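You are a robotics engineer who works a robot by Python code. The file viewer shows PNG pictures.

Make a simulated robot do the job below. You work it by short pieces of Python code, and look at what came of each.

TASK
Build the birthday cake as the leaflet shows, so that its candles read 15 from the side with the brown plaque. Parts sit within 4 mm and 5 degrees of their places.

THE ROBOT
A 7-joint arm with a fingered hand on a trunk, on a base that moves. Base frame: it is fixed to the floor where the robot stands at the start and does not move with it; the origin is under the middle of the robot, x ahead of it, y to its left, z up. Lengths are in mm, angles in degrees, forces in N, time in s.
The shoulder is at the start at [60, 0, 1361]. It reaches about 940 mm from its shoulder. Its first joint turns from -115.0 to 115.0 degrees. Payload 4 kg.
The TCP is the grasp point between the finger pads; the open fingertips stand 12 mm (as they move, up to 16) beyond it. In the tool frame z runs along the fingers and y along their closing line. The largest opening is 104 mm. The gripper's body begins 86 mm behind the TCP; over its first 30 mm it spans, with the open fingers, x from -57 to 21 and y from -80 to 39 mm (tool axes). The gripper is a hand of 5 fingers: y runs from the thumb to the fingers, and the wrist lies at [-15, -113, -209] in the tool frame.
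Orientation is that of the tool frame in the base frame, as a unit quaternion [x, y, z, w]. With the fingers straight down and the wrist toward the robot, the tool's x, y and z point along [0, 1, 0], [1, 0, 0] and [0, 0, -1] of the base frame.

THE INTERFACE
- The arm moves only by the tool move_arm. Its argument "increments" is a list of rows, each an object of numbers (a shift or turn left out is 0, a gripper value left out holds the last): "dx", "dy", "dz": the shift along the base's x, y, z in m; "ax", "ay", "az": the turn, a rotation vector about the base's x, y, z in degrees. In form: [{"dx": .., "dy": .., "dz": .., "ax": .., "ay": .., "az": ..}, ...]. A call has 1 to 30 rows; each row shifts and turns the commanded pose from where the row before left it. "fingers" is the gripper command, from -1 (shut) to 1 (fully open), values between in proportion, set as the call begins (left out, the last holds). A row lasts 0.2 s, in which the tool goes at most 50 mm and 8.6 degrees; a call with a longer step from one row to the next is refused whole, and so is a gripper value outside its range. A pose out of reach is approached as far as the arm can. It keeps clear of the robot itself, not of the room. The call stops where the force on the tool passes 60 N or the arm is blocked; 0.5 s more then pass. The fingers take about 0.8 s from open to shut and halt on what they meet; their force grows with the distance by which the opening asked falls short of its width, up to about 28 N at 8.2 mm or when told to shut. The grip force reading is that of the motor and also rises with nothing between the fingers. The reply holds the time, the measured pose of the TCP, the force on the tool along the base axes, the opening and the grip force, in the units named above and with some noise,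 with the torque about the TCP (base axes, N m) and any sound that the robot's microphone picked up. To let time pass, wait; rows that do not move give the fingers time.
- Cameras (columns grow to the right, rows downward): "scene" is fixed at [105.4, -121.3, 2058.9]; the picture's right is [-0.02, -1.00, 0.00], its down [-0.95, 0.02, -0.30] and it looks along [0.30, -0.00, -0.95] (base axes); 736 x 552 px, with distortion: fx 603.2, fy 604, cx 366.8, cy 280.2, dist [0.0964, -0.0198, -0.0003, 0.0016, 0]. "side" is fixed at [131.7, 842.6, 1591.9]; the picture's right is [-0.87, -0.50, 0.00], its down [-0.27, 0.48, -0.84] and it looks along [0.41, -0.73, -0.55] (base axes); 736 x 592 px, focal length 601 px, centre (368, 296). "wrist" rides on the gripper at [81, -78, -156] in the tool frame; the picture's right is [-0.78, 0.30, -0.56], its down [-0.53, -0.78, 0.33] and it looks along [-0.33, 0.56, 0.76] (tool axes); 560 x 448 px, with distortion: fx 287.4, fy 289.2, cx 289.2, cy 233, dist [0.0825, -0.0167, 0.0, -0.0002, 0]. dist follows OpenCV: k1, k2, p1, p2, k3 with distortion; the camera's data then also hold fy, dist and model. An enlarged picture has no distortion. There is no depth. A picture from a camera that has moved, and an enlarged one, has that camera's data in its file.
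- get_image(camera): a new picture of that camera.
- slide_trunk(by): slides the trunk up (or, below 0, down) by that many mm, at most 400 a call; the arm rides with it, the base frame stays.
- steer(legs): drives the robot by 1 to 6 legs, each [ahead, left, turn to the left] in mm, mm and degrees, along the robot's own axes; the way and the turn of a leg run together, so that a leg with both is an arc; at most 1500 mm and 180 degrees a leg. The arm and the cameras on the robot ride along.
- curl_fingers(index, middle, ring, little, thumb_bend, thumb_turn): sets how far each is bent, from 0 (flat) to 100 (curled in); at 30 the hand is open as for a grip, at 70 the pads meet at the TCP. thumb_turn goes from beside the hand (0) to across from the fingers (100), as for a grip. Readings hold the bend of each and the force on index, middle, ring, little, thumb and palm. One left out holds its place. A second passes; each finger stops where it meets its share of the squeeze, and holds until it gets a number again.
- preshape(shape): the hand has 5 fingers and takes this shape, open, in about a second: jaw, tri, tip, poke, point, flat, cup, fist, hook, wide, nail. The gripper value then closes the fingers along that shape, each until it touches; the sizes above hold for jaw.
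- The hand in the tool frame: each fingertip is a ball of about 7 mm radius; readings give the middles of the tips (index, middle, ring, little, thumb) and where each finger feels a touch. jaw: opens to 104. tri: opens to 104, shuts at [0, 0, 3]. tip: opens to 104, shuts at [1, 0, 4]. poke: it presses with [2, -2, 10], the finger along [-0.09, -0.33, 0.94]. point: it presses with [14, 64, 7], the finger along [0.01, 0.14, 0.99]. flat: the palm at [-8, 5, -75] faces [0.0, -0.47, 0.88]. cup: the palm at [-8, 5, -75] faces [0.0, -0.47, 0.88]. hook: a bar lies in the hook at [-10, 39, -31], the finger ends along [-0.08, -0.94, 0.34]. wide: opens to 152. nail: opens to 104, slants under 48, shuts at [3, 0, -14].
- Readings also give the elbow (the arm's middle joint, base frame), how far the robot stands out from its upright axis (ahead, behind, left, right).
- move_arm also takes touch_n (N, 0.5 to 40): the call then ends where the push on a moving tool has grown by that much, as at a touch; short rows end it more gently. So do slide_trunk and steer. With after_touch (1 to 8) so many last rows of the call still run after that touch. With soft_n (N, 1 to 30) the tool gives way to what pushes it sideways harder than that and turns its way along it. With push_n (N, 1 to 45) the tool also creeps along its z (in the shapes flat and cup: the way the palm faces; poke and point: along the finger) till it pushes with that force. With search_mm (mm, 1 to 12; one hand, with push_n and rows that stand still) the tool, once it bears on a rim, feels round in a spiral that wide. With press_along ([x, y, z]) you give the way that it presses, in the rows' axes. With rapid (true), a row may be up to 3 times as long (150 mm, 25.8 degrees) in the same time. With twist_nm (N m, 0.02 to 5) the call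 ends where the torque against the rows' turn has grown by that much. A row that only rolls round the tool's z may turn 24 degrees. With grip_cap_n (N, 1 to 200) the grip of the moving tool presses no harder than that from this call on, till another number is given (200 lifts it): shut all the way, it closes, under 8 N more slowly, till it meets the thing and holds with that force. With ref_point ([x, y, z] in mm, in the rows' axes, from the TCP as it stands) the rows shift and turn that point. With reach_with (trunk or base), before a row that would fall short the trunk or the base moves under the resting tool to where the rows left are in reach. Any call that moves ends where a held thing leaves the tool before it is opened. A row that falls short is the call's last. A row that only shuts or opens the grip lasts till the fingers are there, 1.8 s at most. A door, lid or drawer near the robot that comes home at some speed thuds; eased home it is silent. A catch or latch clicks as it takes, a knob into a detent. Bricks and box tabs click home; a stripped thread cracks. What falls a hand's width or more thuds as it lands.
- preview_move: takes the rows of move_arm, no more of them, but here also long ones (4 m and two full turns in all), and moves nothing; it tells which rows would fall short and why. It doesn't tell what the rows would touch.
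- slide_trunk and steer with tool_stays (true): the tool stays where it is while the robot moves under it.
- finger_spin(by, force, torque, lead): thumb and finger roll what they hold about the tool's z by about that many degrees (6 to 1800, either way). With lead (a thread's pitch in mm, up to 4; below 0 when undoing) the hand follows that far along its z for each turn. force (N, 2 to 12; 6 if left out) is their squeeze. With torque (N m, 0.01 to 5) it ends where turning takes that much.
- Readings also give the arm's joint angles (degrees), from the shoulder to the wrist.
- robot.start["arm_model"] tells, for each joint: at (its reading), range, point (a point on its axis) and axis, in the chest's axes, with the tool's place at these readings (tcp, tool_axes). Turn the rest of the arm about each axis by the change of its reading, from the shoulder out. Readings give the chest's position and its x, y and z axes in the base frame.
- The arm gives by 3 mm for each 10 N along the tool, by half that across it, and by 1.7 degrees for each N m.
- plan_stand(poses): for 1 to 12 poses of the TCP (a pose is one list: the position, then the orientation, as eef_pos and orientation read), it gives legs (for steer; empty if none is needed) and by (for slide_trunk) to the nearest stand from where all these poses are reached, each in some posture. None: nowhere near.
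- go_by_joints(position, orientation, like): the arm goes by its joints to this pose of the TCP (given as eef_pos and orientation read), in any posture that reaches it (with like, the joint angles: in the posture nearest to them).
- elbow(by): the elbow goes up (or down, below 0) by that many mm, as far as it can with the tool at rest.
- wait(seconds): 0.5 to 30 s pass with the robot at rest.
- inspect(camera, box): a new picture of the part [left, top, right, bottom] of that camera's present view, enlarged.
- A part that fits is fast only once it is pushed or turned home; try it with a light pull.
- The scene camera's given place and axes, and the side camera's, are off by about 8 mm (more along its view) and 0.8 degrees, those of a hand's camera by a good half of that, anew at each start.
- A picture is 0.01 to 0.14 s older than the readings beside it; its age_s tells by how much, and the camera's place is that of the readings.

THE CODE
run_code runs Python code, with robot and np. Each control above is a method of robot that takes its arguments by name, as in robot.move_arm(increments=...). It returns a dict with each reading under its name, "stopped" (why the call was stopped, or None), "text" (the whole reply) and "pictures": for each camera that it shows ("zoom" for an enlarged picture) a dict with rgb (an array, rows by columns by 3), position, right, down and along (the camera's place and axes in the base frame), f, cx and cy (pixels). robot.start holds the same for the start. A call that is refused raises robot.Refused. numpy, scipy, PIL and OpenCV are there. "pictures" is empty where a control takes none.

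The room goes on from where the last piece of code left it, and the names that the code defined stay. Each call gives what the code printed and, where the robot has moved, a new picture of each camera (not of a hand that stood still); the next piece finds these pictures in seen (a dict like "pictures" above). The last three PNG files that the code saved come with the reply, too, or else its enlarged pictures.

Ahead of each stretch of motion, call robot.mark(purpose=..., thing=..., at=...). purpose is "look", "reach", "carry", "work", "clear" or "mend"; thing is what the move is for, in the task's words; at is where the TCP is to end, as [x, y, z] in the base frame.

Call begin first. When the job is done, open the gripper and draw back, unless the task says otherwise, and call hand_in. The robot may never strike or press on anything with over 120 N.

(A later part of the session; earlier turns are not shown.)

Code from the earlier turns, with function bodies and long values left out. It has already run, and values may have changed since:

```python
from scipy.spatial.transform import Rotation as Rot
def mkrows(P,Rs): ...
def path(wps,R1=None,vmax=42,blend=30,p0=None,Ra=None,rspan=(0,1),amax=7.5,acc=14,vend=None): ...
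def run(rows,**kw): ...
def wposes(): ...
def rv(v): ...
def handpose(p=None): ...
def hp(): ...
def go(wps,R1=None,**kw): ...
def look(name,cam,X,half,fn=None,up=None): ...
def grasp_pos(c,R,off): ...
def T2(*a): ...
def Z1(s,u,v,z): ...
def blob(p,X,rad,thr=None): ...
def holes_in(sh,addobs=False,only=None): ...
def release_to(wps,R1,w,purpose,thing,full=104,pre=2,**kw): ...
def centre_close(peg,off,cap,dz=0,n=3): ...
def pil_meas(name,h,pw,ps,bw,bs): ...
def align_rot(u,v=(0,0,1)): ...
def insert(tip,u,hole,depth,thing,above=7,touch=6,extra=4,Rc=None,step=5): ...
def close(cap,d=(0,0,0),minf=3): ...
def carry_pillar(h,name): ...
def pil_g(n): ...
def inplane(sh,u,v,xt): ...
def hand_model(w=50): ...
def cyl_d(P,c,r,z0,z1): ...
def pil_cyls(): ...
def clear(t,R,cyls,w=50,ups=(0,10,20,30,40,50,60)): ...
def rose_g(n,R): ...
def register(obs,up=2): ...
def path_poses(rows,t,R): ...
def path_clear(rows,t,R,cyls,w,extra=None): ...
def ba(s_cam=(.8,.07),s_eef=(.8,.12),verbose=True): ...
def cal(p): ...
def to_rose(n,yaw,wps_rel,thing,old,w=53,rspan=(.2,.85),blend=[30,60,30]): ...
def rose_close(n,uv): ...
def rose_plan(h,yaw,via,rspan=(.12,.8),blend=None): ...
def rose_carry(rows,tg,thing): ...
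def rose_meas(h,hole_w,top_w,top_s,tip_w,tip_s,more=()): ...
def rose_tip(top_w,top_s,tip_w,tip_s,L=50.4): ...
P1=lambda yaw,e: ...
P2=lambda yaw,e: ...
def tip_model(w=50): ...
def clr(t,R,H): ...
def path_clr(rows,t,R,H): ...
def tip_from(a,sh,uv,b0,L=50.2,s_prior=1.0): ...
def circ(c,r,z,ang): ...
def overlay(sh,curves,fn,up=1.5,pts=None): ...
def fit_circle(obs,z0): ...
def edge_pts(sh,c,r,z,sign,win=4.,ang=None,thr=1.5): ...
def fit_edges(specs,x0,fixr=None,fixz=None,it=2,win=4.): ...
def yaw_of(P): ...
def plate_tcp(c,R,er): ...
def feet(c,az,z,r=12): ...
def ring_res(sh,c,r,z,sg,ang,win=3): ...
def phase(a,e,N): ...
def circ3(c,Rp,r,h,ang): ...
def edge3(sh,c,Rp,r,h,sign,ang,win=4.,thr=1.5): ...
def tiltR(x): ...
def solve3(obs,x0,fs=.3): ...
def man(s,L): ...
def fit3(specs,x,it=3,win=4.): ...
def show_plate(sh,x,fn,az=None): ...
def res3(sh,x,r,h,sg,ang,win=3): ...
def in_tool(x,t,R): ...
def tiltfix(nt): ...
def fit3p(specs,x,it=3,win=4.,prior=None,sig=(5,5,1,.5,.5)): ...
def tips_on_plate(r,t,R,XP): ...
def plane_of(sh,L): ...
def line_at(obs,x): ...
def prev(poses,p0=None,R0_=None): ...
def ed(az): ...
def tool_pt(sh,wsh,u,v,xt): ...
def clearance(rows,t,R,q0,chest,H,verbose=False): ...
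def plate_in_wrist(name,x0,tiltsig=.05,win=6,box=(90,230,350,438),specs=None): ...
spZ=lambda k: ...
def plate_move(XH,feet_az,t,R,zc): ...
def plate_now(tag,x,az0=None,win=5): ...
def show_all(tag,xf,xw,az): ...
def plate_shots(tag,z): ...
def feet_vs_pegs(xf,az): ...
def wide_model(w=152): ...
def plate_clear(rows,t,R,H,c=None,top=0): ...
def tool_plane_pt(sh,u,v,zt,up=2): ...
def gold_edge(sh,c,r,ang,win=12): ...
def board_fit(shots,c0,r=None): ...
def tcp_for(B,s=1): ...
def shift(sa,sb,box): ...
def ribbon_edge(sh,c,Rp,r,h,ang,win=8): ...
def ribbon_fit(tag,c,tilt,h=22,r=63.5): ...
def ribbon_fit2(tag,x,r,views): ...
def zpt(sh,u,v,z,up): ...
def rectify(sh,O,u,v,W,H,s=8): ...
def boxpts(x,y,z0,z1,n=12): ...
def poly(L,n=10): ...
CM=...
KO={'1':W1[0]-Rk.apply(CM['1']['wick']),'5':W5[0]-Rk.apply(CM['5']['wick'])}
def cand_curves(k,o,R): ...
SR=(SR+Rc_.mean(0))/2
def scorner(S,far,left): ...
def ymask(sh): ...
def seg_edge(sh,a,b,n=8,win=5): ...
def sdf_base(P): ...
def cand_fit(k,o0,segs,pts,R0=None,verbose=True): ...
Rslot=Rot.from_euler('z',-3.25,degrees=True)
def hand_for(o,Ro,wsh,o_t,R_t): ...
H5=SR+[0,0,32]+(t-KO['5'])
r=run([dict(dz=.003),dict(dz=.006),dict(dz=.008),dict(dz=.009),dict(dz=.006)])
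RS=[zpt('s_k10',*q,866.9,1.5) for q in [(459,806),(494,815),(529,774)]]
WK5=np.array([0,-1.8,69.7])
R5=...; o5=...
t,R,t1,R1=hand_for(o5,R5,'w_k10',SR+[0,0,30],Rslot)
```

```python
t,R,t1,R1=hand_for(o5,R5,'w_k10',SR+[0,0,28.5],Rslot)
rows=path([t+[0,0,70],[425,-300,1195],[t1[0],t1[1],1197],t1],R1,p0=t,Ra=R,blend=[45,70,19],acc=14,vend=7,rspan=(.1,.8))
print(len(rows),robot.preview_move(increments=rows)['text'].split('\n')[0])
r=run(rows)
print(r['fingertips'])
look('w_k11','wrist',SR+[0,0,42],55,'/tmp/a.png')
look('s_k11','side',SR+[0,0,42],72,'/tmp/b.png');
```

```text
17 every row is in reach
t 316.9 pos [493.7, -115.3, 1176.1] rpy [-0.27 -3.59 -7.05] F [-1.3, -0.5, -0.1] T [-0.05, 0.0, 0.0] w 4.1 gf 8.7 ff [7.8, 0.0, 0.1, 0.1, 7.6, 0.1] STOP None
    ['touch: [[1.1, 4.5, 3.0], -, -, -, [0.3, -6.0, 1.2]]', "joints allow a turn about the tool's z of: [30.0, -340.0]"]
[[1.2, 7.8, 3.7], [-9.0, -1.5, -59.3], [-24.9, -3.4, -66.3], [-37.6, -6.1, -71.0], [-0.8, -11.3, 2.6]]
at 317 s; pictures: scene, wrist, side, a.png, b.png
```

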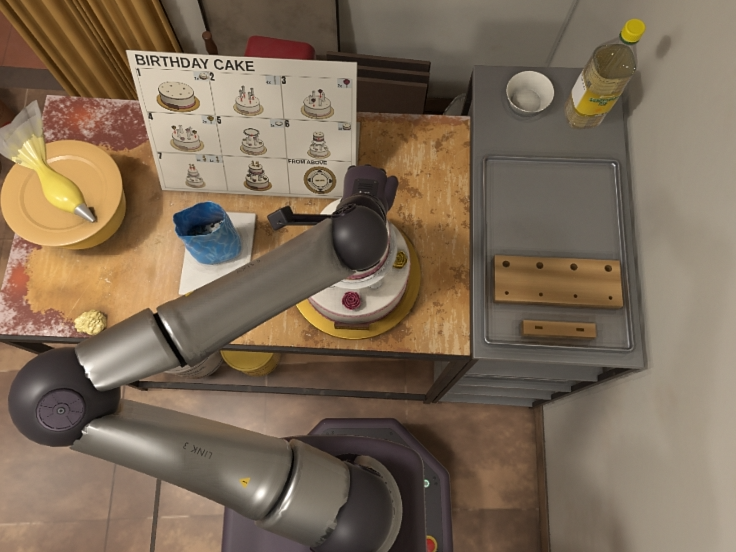

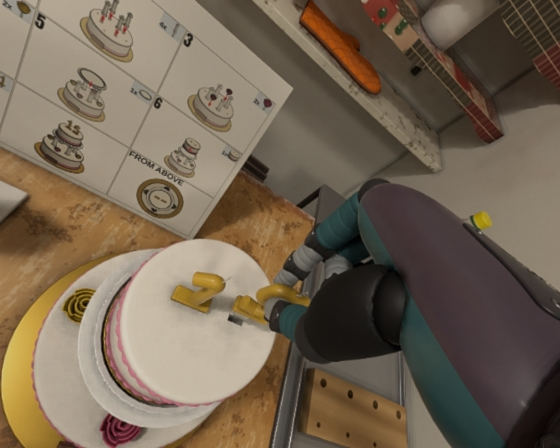

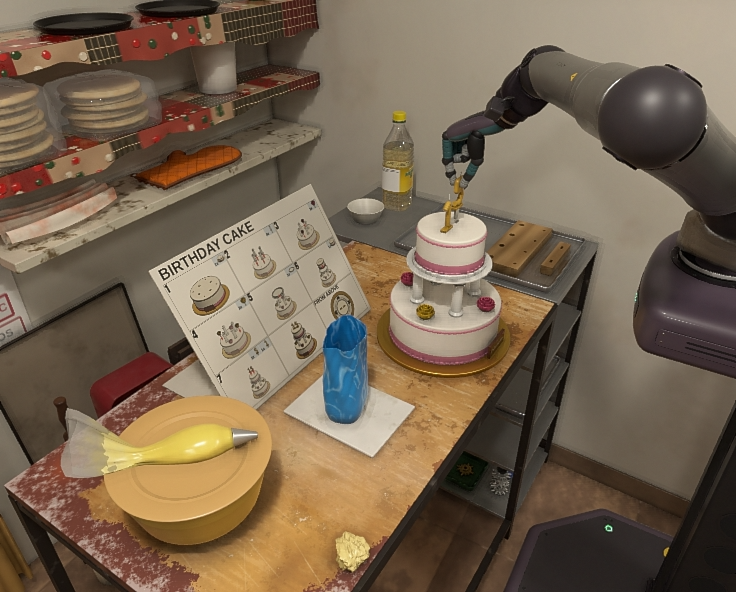

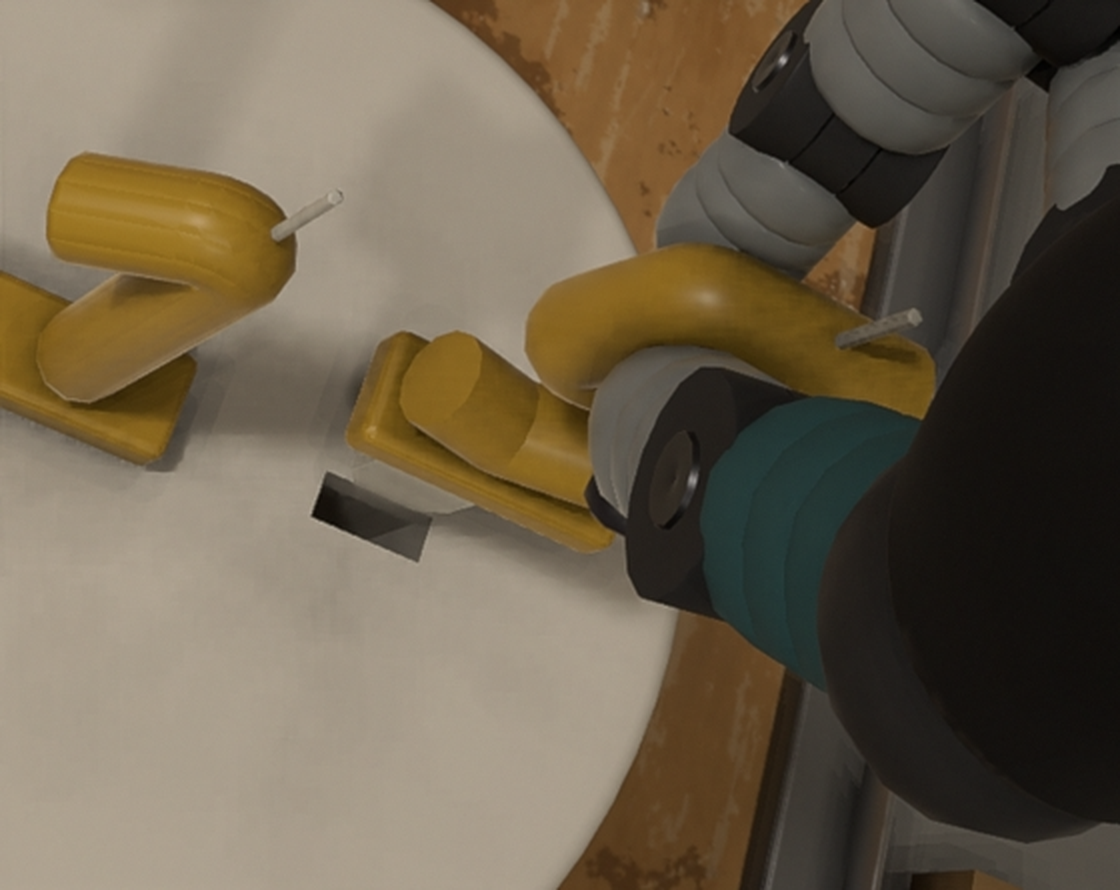

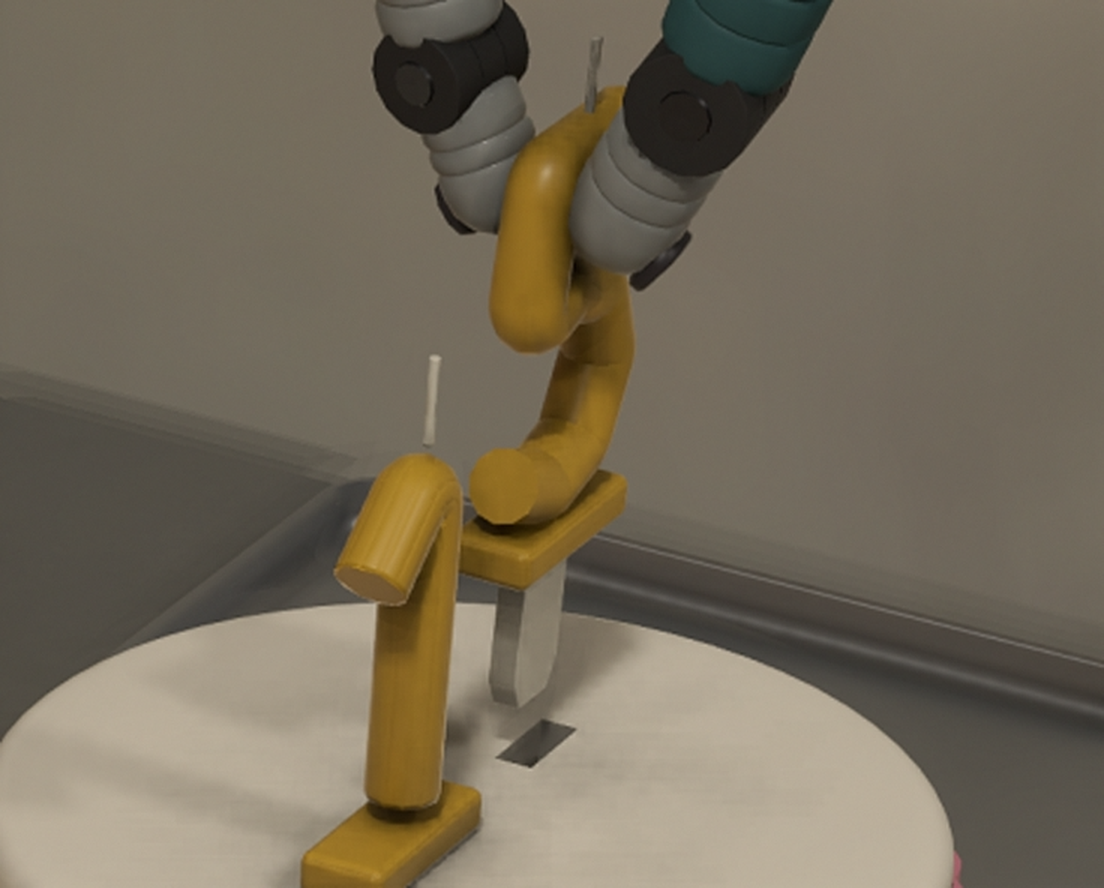

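```python
register([('w_k11',scorner(SR,1,1),(328,472)),('w_k11',scorner(SR,-1,1),(311,517)),('w_k11',scorner(SR,-1,-1),(418,562)),('w_k11',scorner(SR,1,-1),(433,516))])
o5,R5=cand_fit('5',SR+[2,0,28],[('w_k11',(358,451),(420,479)),('w_k11',(480,506),(580,550)),('w_k11',(378,347),(349,425)),('w_k11',(398,332),(420,337)),('s_k11',(470,576),(515,588)),('s_k11',(535,581),(620,510)),('s_k11',(627,483),(627,500)),('s_k11',(602,470),(620,475))],[('w_k11',WK5,(914,317)),('s_k11',WK5,(597,39))])
tip=o5+R5.apply([0,0,-22.5]);print('tip - slot',tip-SR)
for sh,fn,up in [('w_k11','/tmp/a.png',2),('s_k11','/tmp/b.png',1.5)]:
    overlay(sh,cand_curves('5',o5,R5)+[(o5+R5.apply(CM['tab']),(0,0,255)),(SR+Rslot.apply(boxpts(2.6,7,0,0,6)),(0,255,0))],fn,up)
```

```text
hand shift [-0.97 -0.25  0.  ] prior [-0.07 -0.31  0.16] res [np.float64(0.21), np.float64(0.09), np.float64(0.17), np.float64(0.2)]
5 origin [ 492.87 -119.35 1123.38] turn from upright [-1.22 -2.04 -0.7 ] seg res [-0.03, 0.04, 0.11, 0.12, 0.15, 0.22, -0.15, 0.58] pts [0.46 0.25]
tip - slot [2.26 1.78 7.9 ]
at 317 s; pictures: a.png, b.png
```

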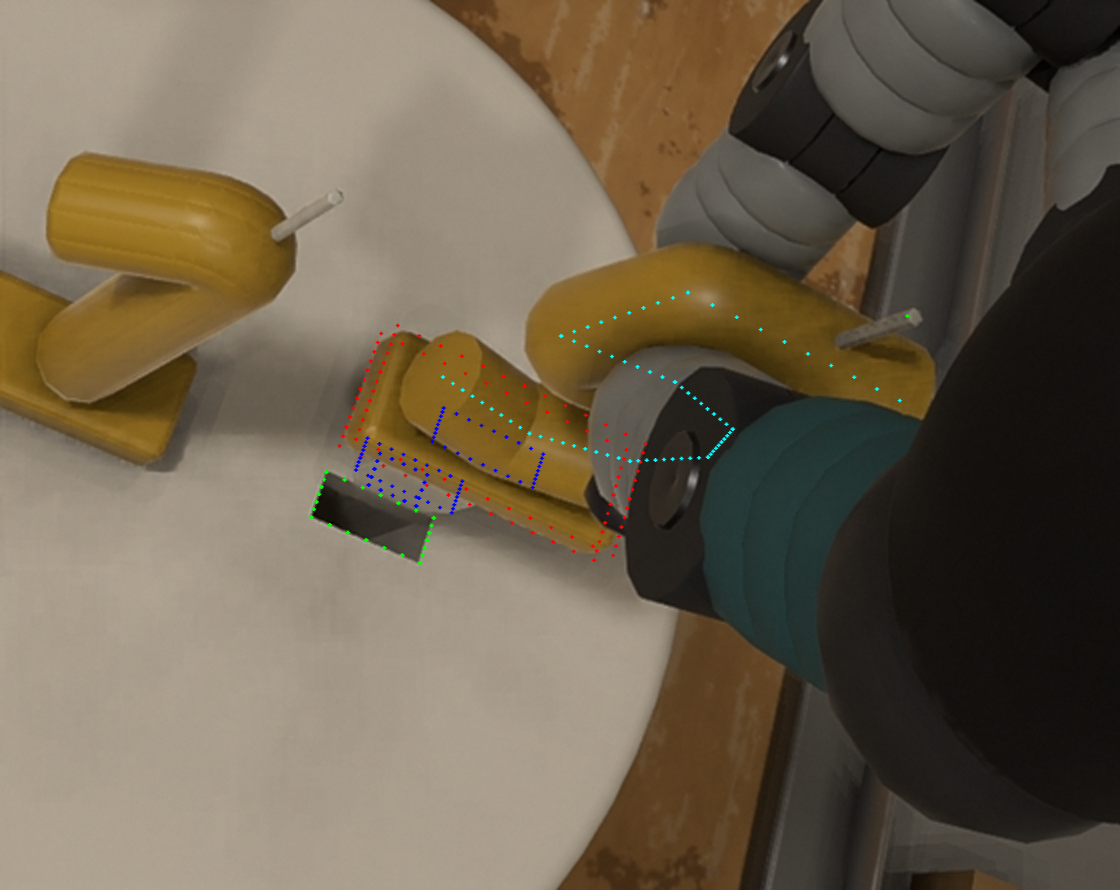

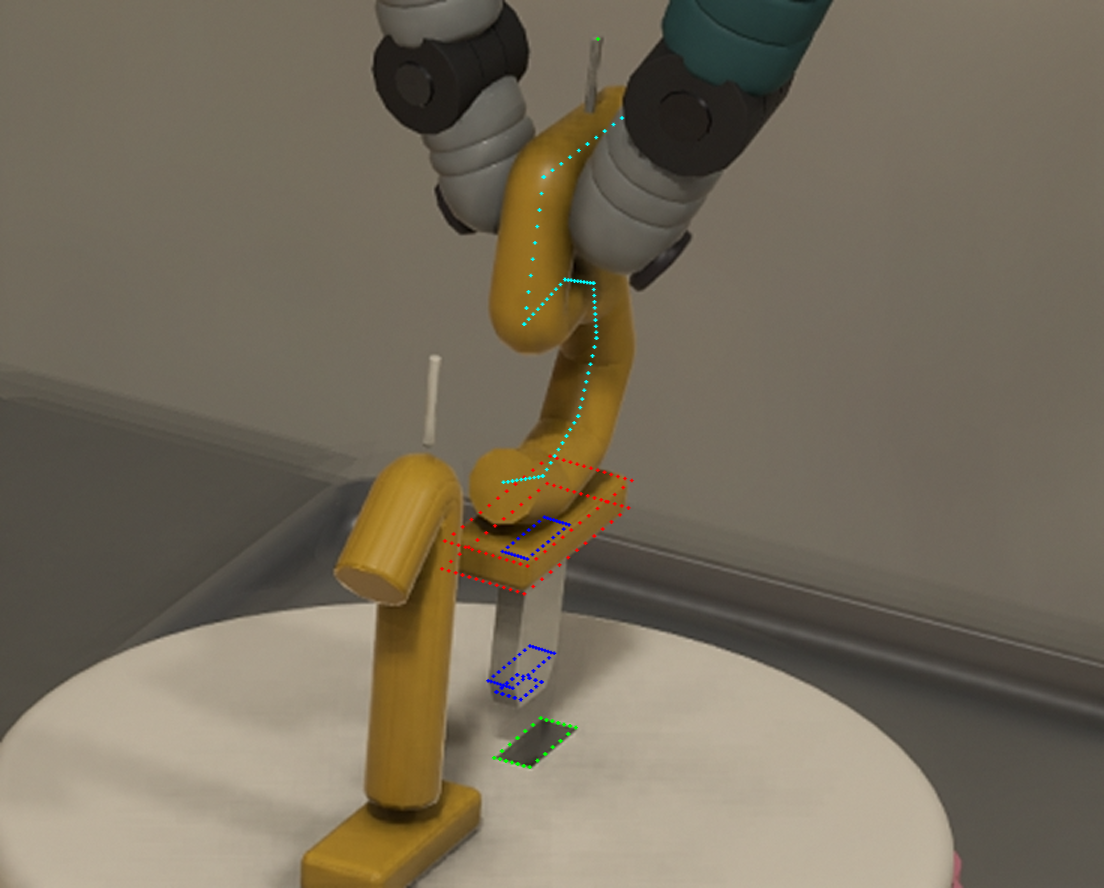

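```python
t,R,t1,R1=hand_for(o5,R5,'w_k11',SR+[.3,0,25.0],Rslot)
print(t1-t)
r=run(mkrows(np.array([t,t+(t1-t)*[.6,.6,.35],t+(t1-t)*[1,1,.8],t1]),[R,Rot.from_rotvec((R1*R.inv()).as_rotvec()*.6)*R,R1,R1]))
look('w_k12','wrist',SR+[0,0,37],55,'/tmp/a.png')
look('s_k12','side',SR+[0,0,42],72,'/tmp/b.png');
```

```text
[ 0.64 -3.36 -5.33]
t 318.0 pos [492.1, -118.7, 1170.6] rpy [ 0.56 -1.27 -6.65] F [0.0, -0.5, 0.5] T [0.04, 0.02, -0.01] w 4.1 gf 8.4 ff [7.8, 0.0, 0.0, 0.1, 7.6, 0.1] STOP None
    ['touch: [[1.9, 4.6, 2.4], -, -, -, [1.2, -6.2, 2.4]]', "joints allow a turn about the tool's z of: [40.0, -340.0]"]
at 318 s; pictures: scene, wrist, side, a.png, b.png
```

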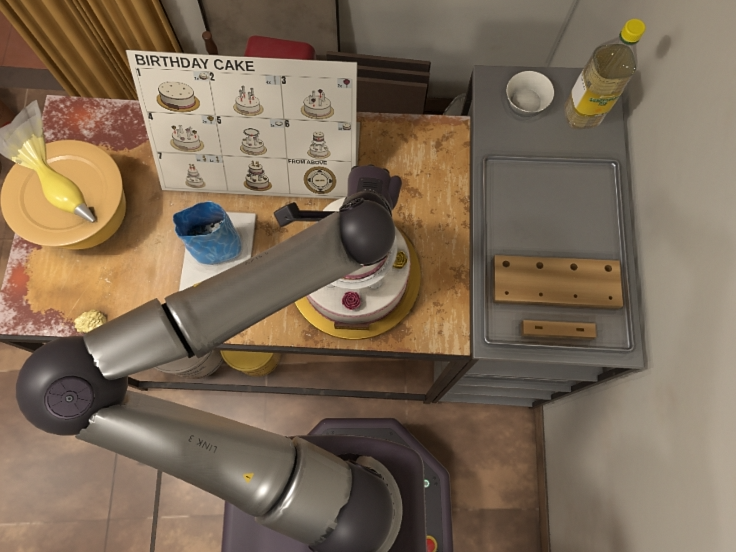

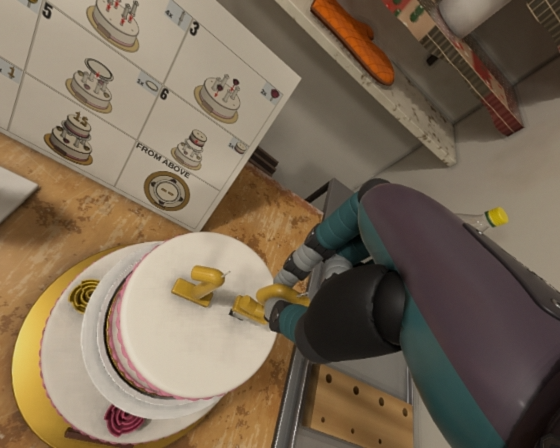

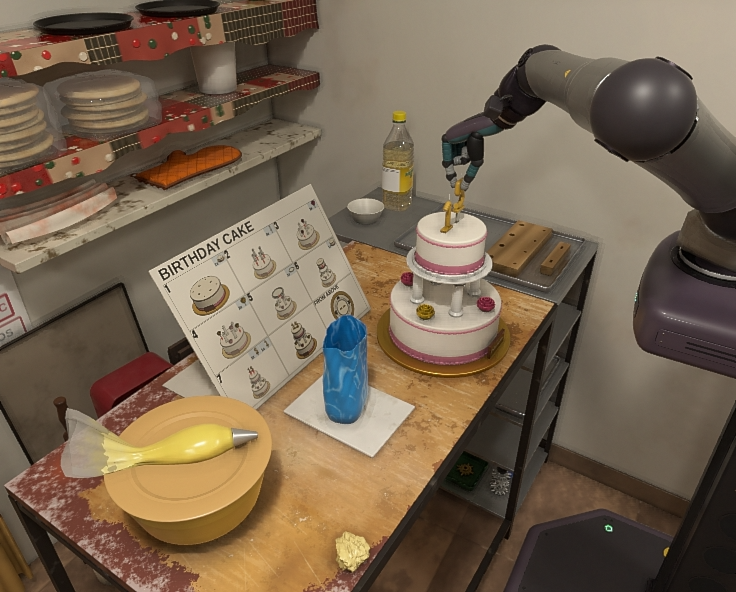

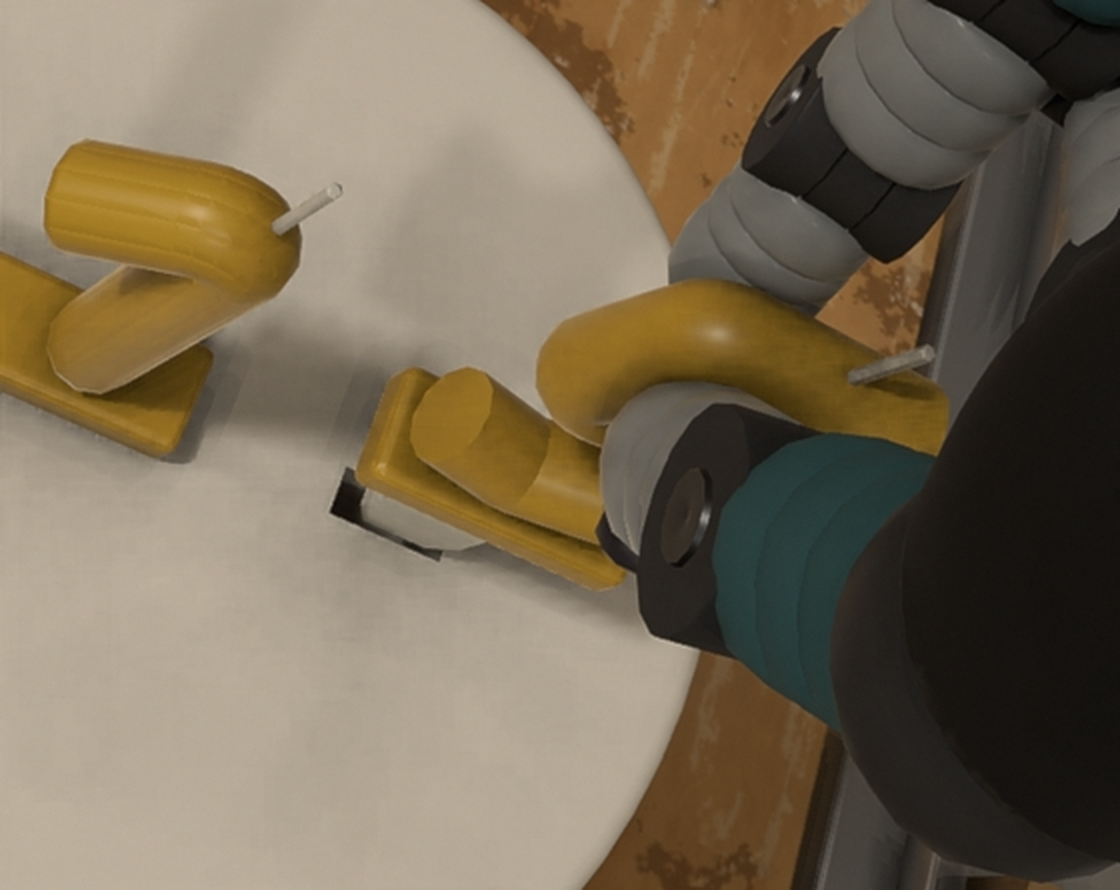

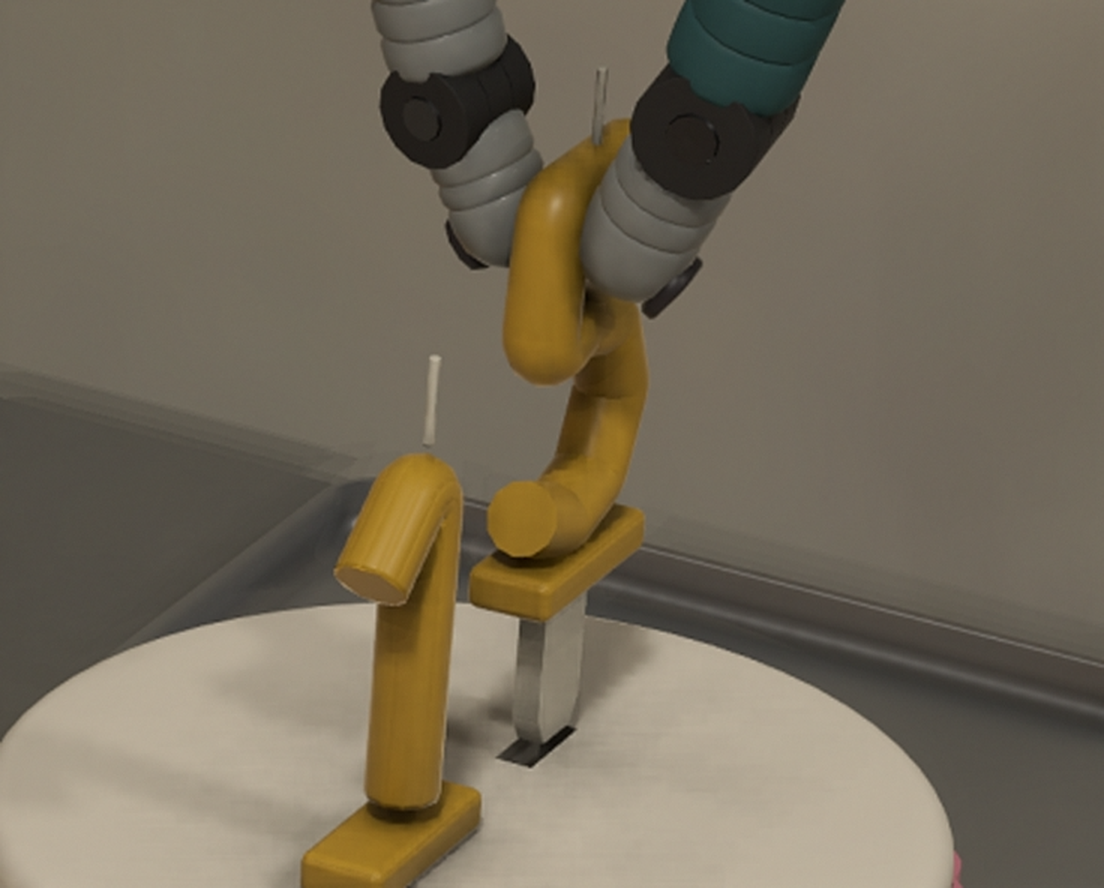

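```python
register([('w_k12',scorner(SR,1,1),(347,467)),('w_k12',scorner(SR,-1,1),(329,513)),('w_k12',scorner(SR,-1,-1),(439,560))])
o5,R5=cand_fit('5',SR+[0,0,25],[('w_k12',(369,488),(431,516)),('w_k12',(491,543),(591,587)),('w_k12',(389,384),(360,462)),('w_k12',(409,368),(431,374)),('s_k12',(478,605),(534,620)),('s_k12',(553,614),(638,547)),('s_k12',(645,519),(645,537)),('s_k12',(470,576),(470,598))],[('w_k12',WK5,(927,353)),('s_k12',WK5,(602,70))])
tip=o5+R5.apply([0,0,-22.5]);print('tip - slot',tip-SR)
for sh,fn,up in [('w_k12','/tmp/a.png',2),('s_k12','/tmp/b.png',1.5)]:
    overlay(sh,[(o5+R5.apply(CM['tab']),(0,0,255)),(SR+Rslot.apply(boxpts(2.6,7,0,0,6)),(0,255,0))],fn,up)
```

```text
hand shift [ 0.71 -0.74  0.65] prior [ 0.   -0.45  0.26] res [np.float64(0.11), np.float64(0.11), np.float64(0.16)]
5 origin [ 491.04 -122.29 1117.26] turn from upright [0.47 0.28 0.  ] seg res [-0.13, -0.09, 0.14, 0.26, -0.04, 0.11, 0.01, -0.53] pts [0.12 0.25]
tip - slot [-0.47 -0.5   1.76]
at 318 s; pictures: a.png, b.png
```

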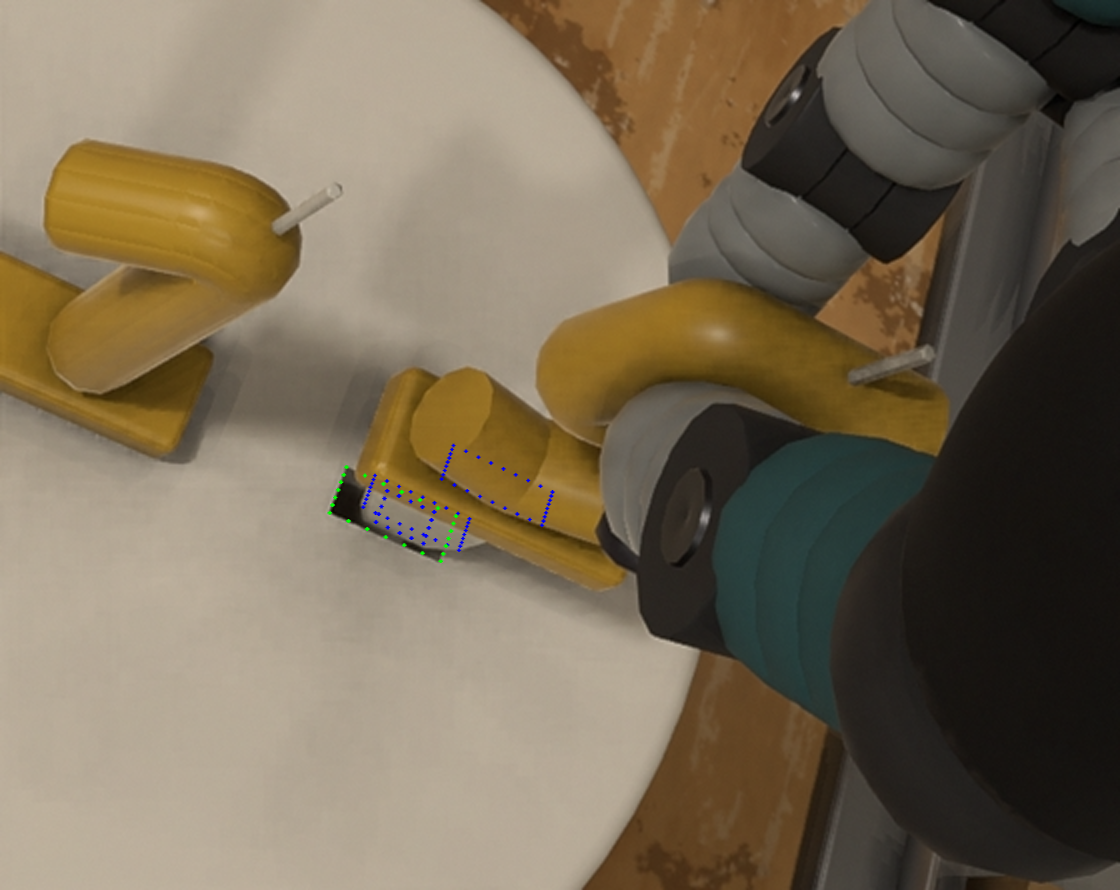

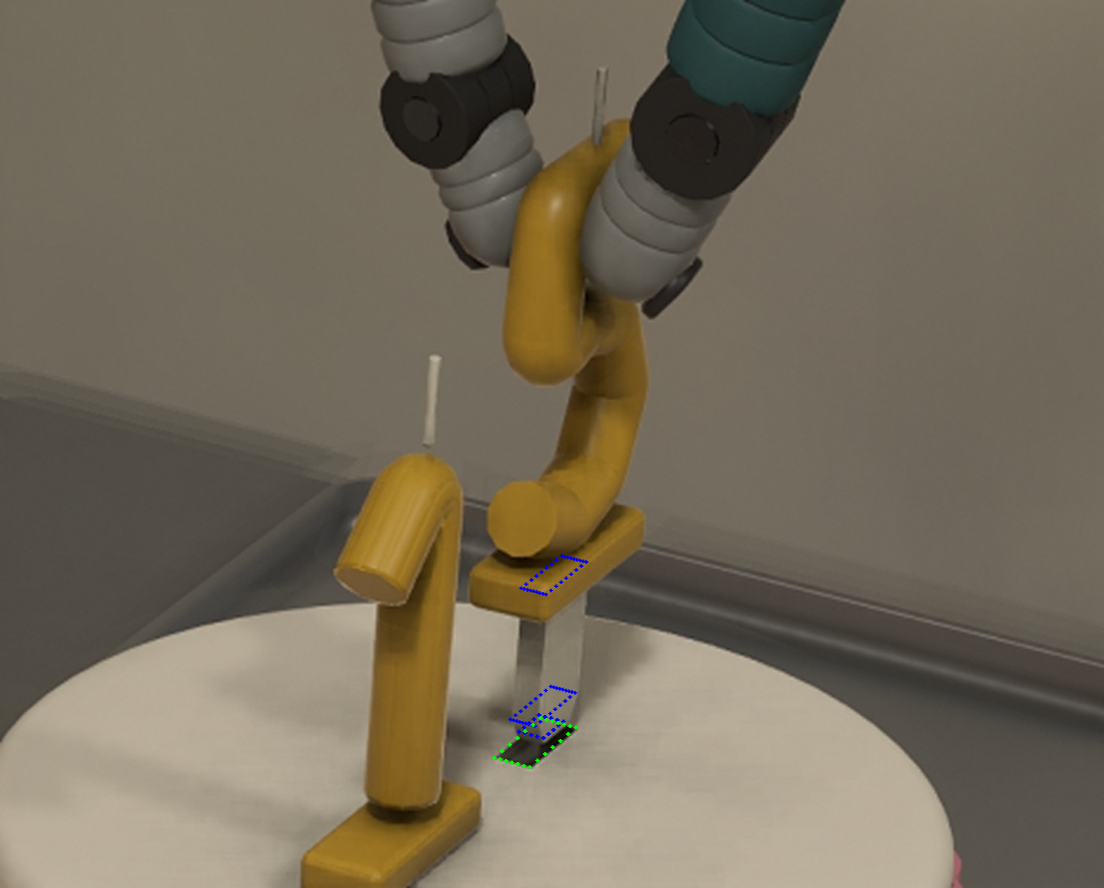

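```python
rows=[dict(dx=.0008,dy=.0005),dict(dz=-.0005),dict(dz=-.002),dict(dz=-.0025),dict(dz=-.002)]
r=run(rows,touch_n=3)
look('w_k13','wrist',SR+[0,0,33],55,'/tmp/a.png')
look('s_k13','side',SR+[0,0,38],72,'/tmp/b.png');
```

```text
t 319.4 pos [494.5, -119.2, 1164.9] rpy [ 0.56 -1.27 -6.65] F [0.3, 0.1, -0.6] T [-0.01, -0.03, -0.04] w 4.1 gf 8.6 ff [7.8, 0.1, 0.0, 0.0, 7.6, 0.1] STOP None
    ['touch: [[2.3, 5.2, 3.5], -, -, -, [0.5, -6.0, 2.3]]', "joints allow a turn about the tool's z of: [40.0, -340.0]"]
at 319 s; pictures: scene, wrist, side, a.png, b.png
```

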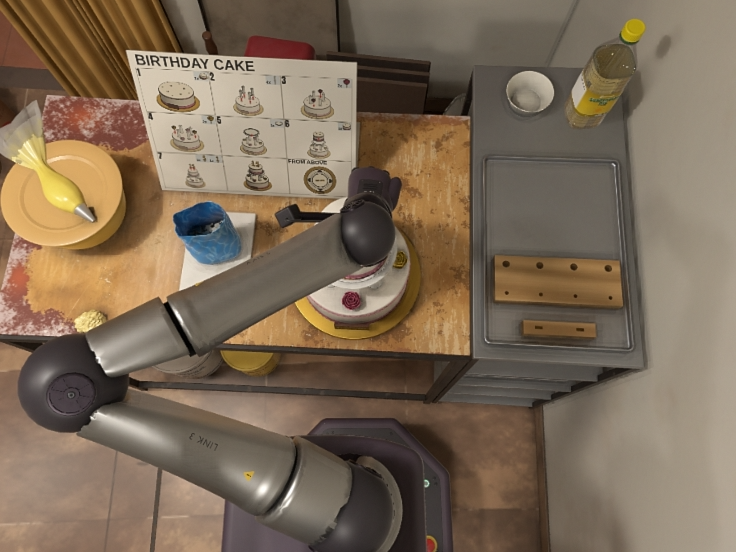

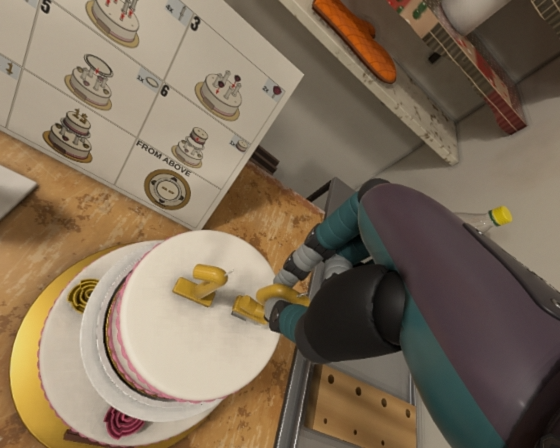

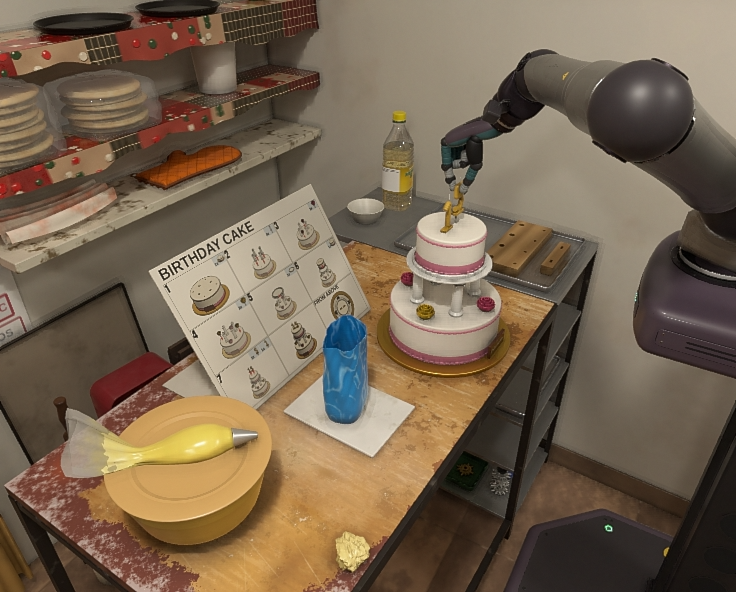

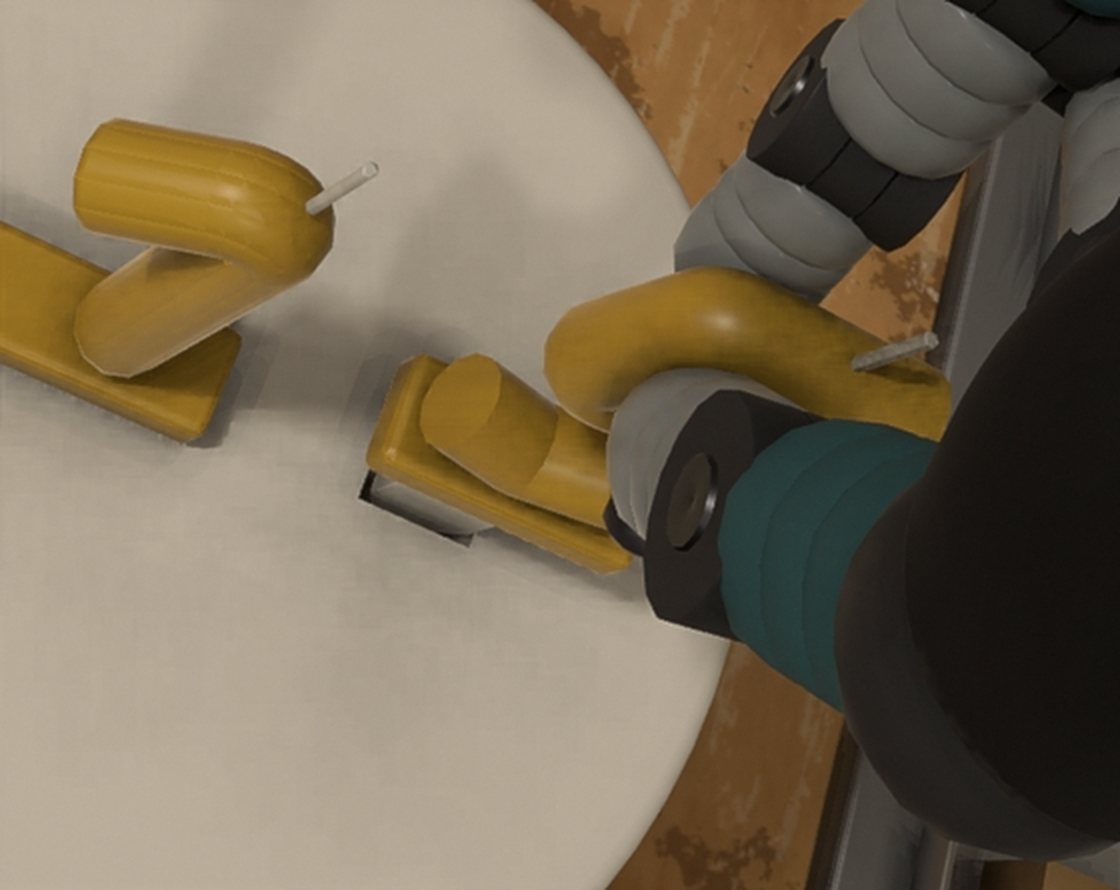

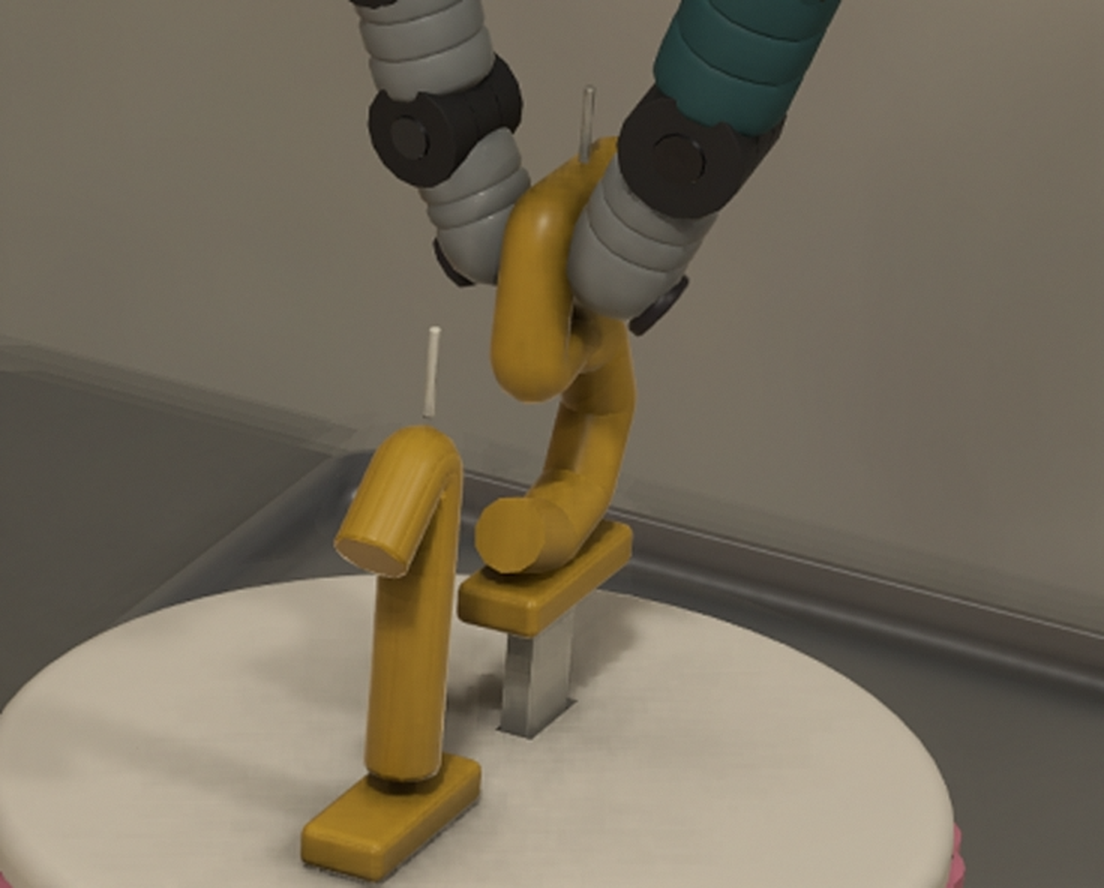

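```python
rows=[dict(dx=-.0003,dz=-.004),dict(dx=-.0003,dz=-.0045),dict(dz=-.004),dict(dz=-.0025),dict(dz=-.0016),dict(dz=-.0012),dict(dz=-.001)]
r=run(rows,touch_n=2.5)
look('w_k14','wrist',SR+[0,0,28],55,'/tmp/a.png')
look('s_k14','side',SR+[0,0,30],72,'/tmp/b.png');
```

```text
t 321.0 pos [492.8, -118.5, 1145.3] rpy [ 0.48 -1.35 -6.65] F [-0.2, 0.8, 1.8] T [0.0, -0.01, -0.01] w 4.2 gf 8.8 ff [7.8, 0.1, 0.0, 0.0, 7.8, 0.0] STOP None
    ['touch: [[2.4, 4.0, 3.4], -, -, -, [1.3, -5.7, 1.9]]', "joints allow a turn about the tool's z of: [30.0, -340.0]"]
at 321 s; pictures: scene, wrist, side, a.png, b.png
```

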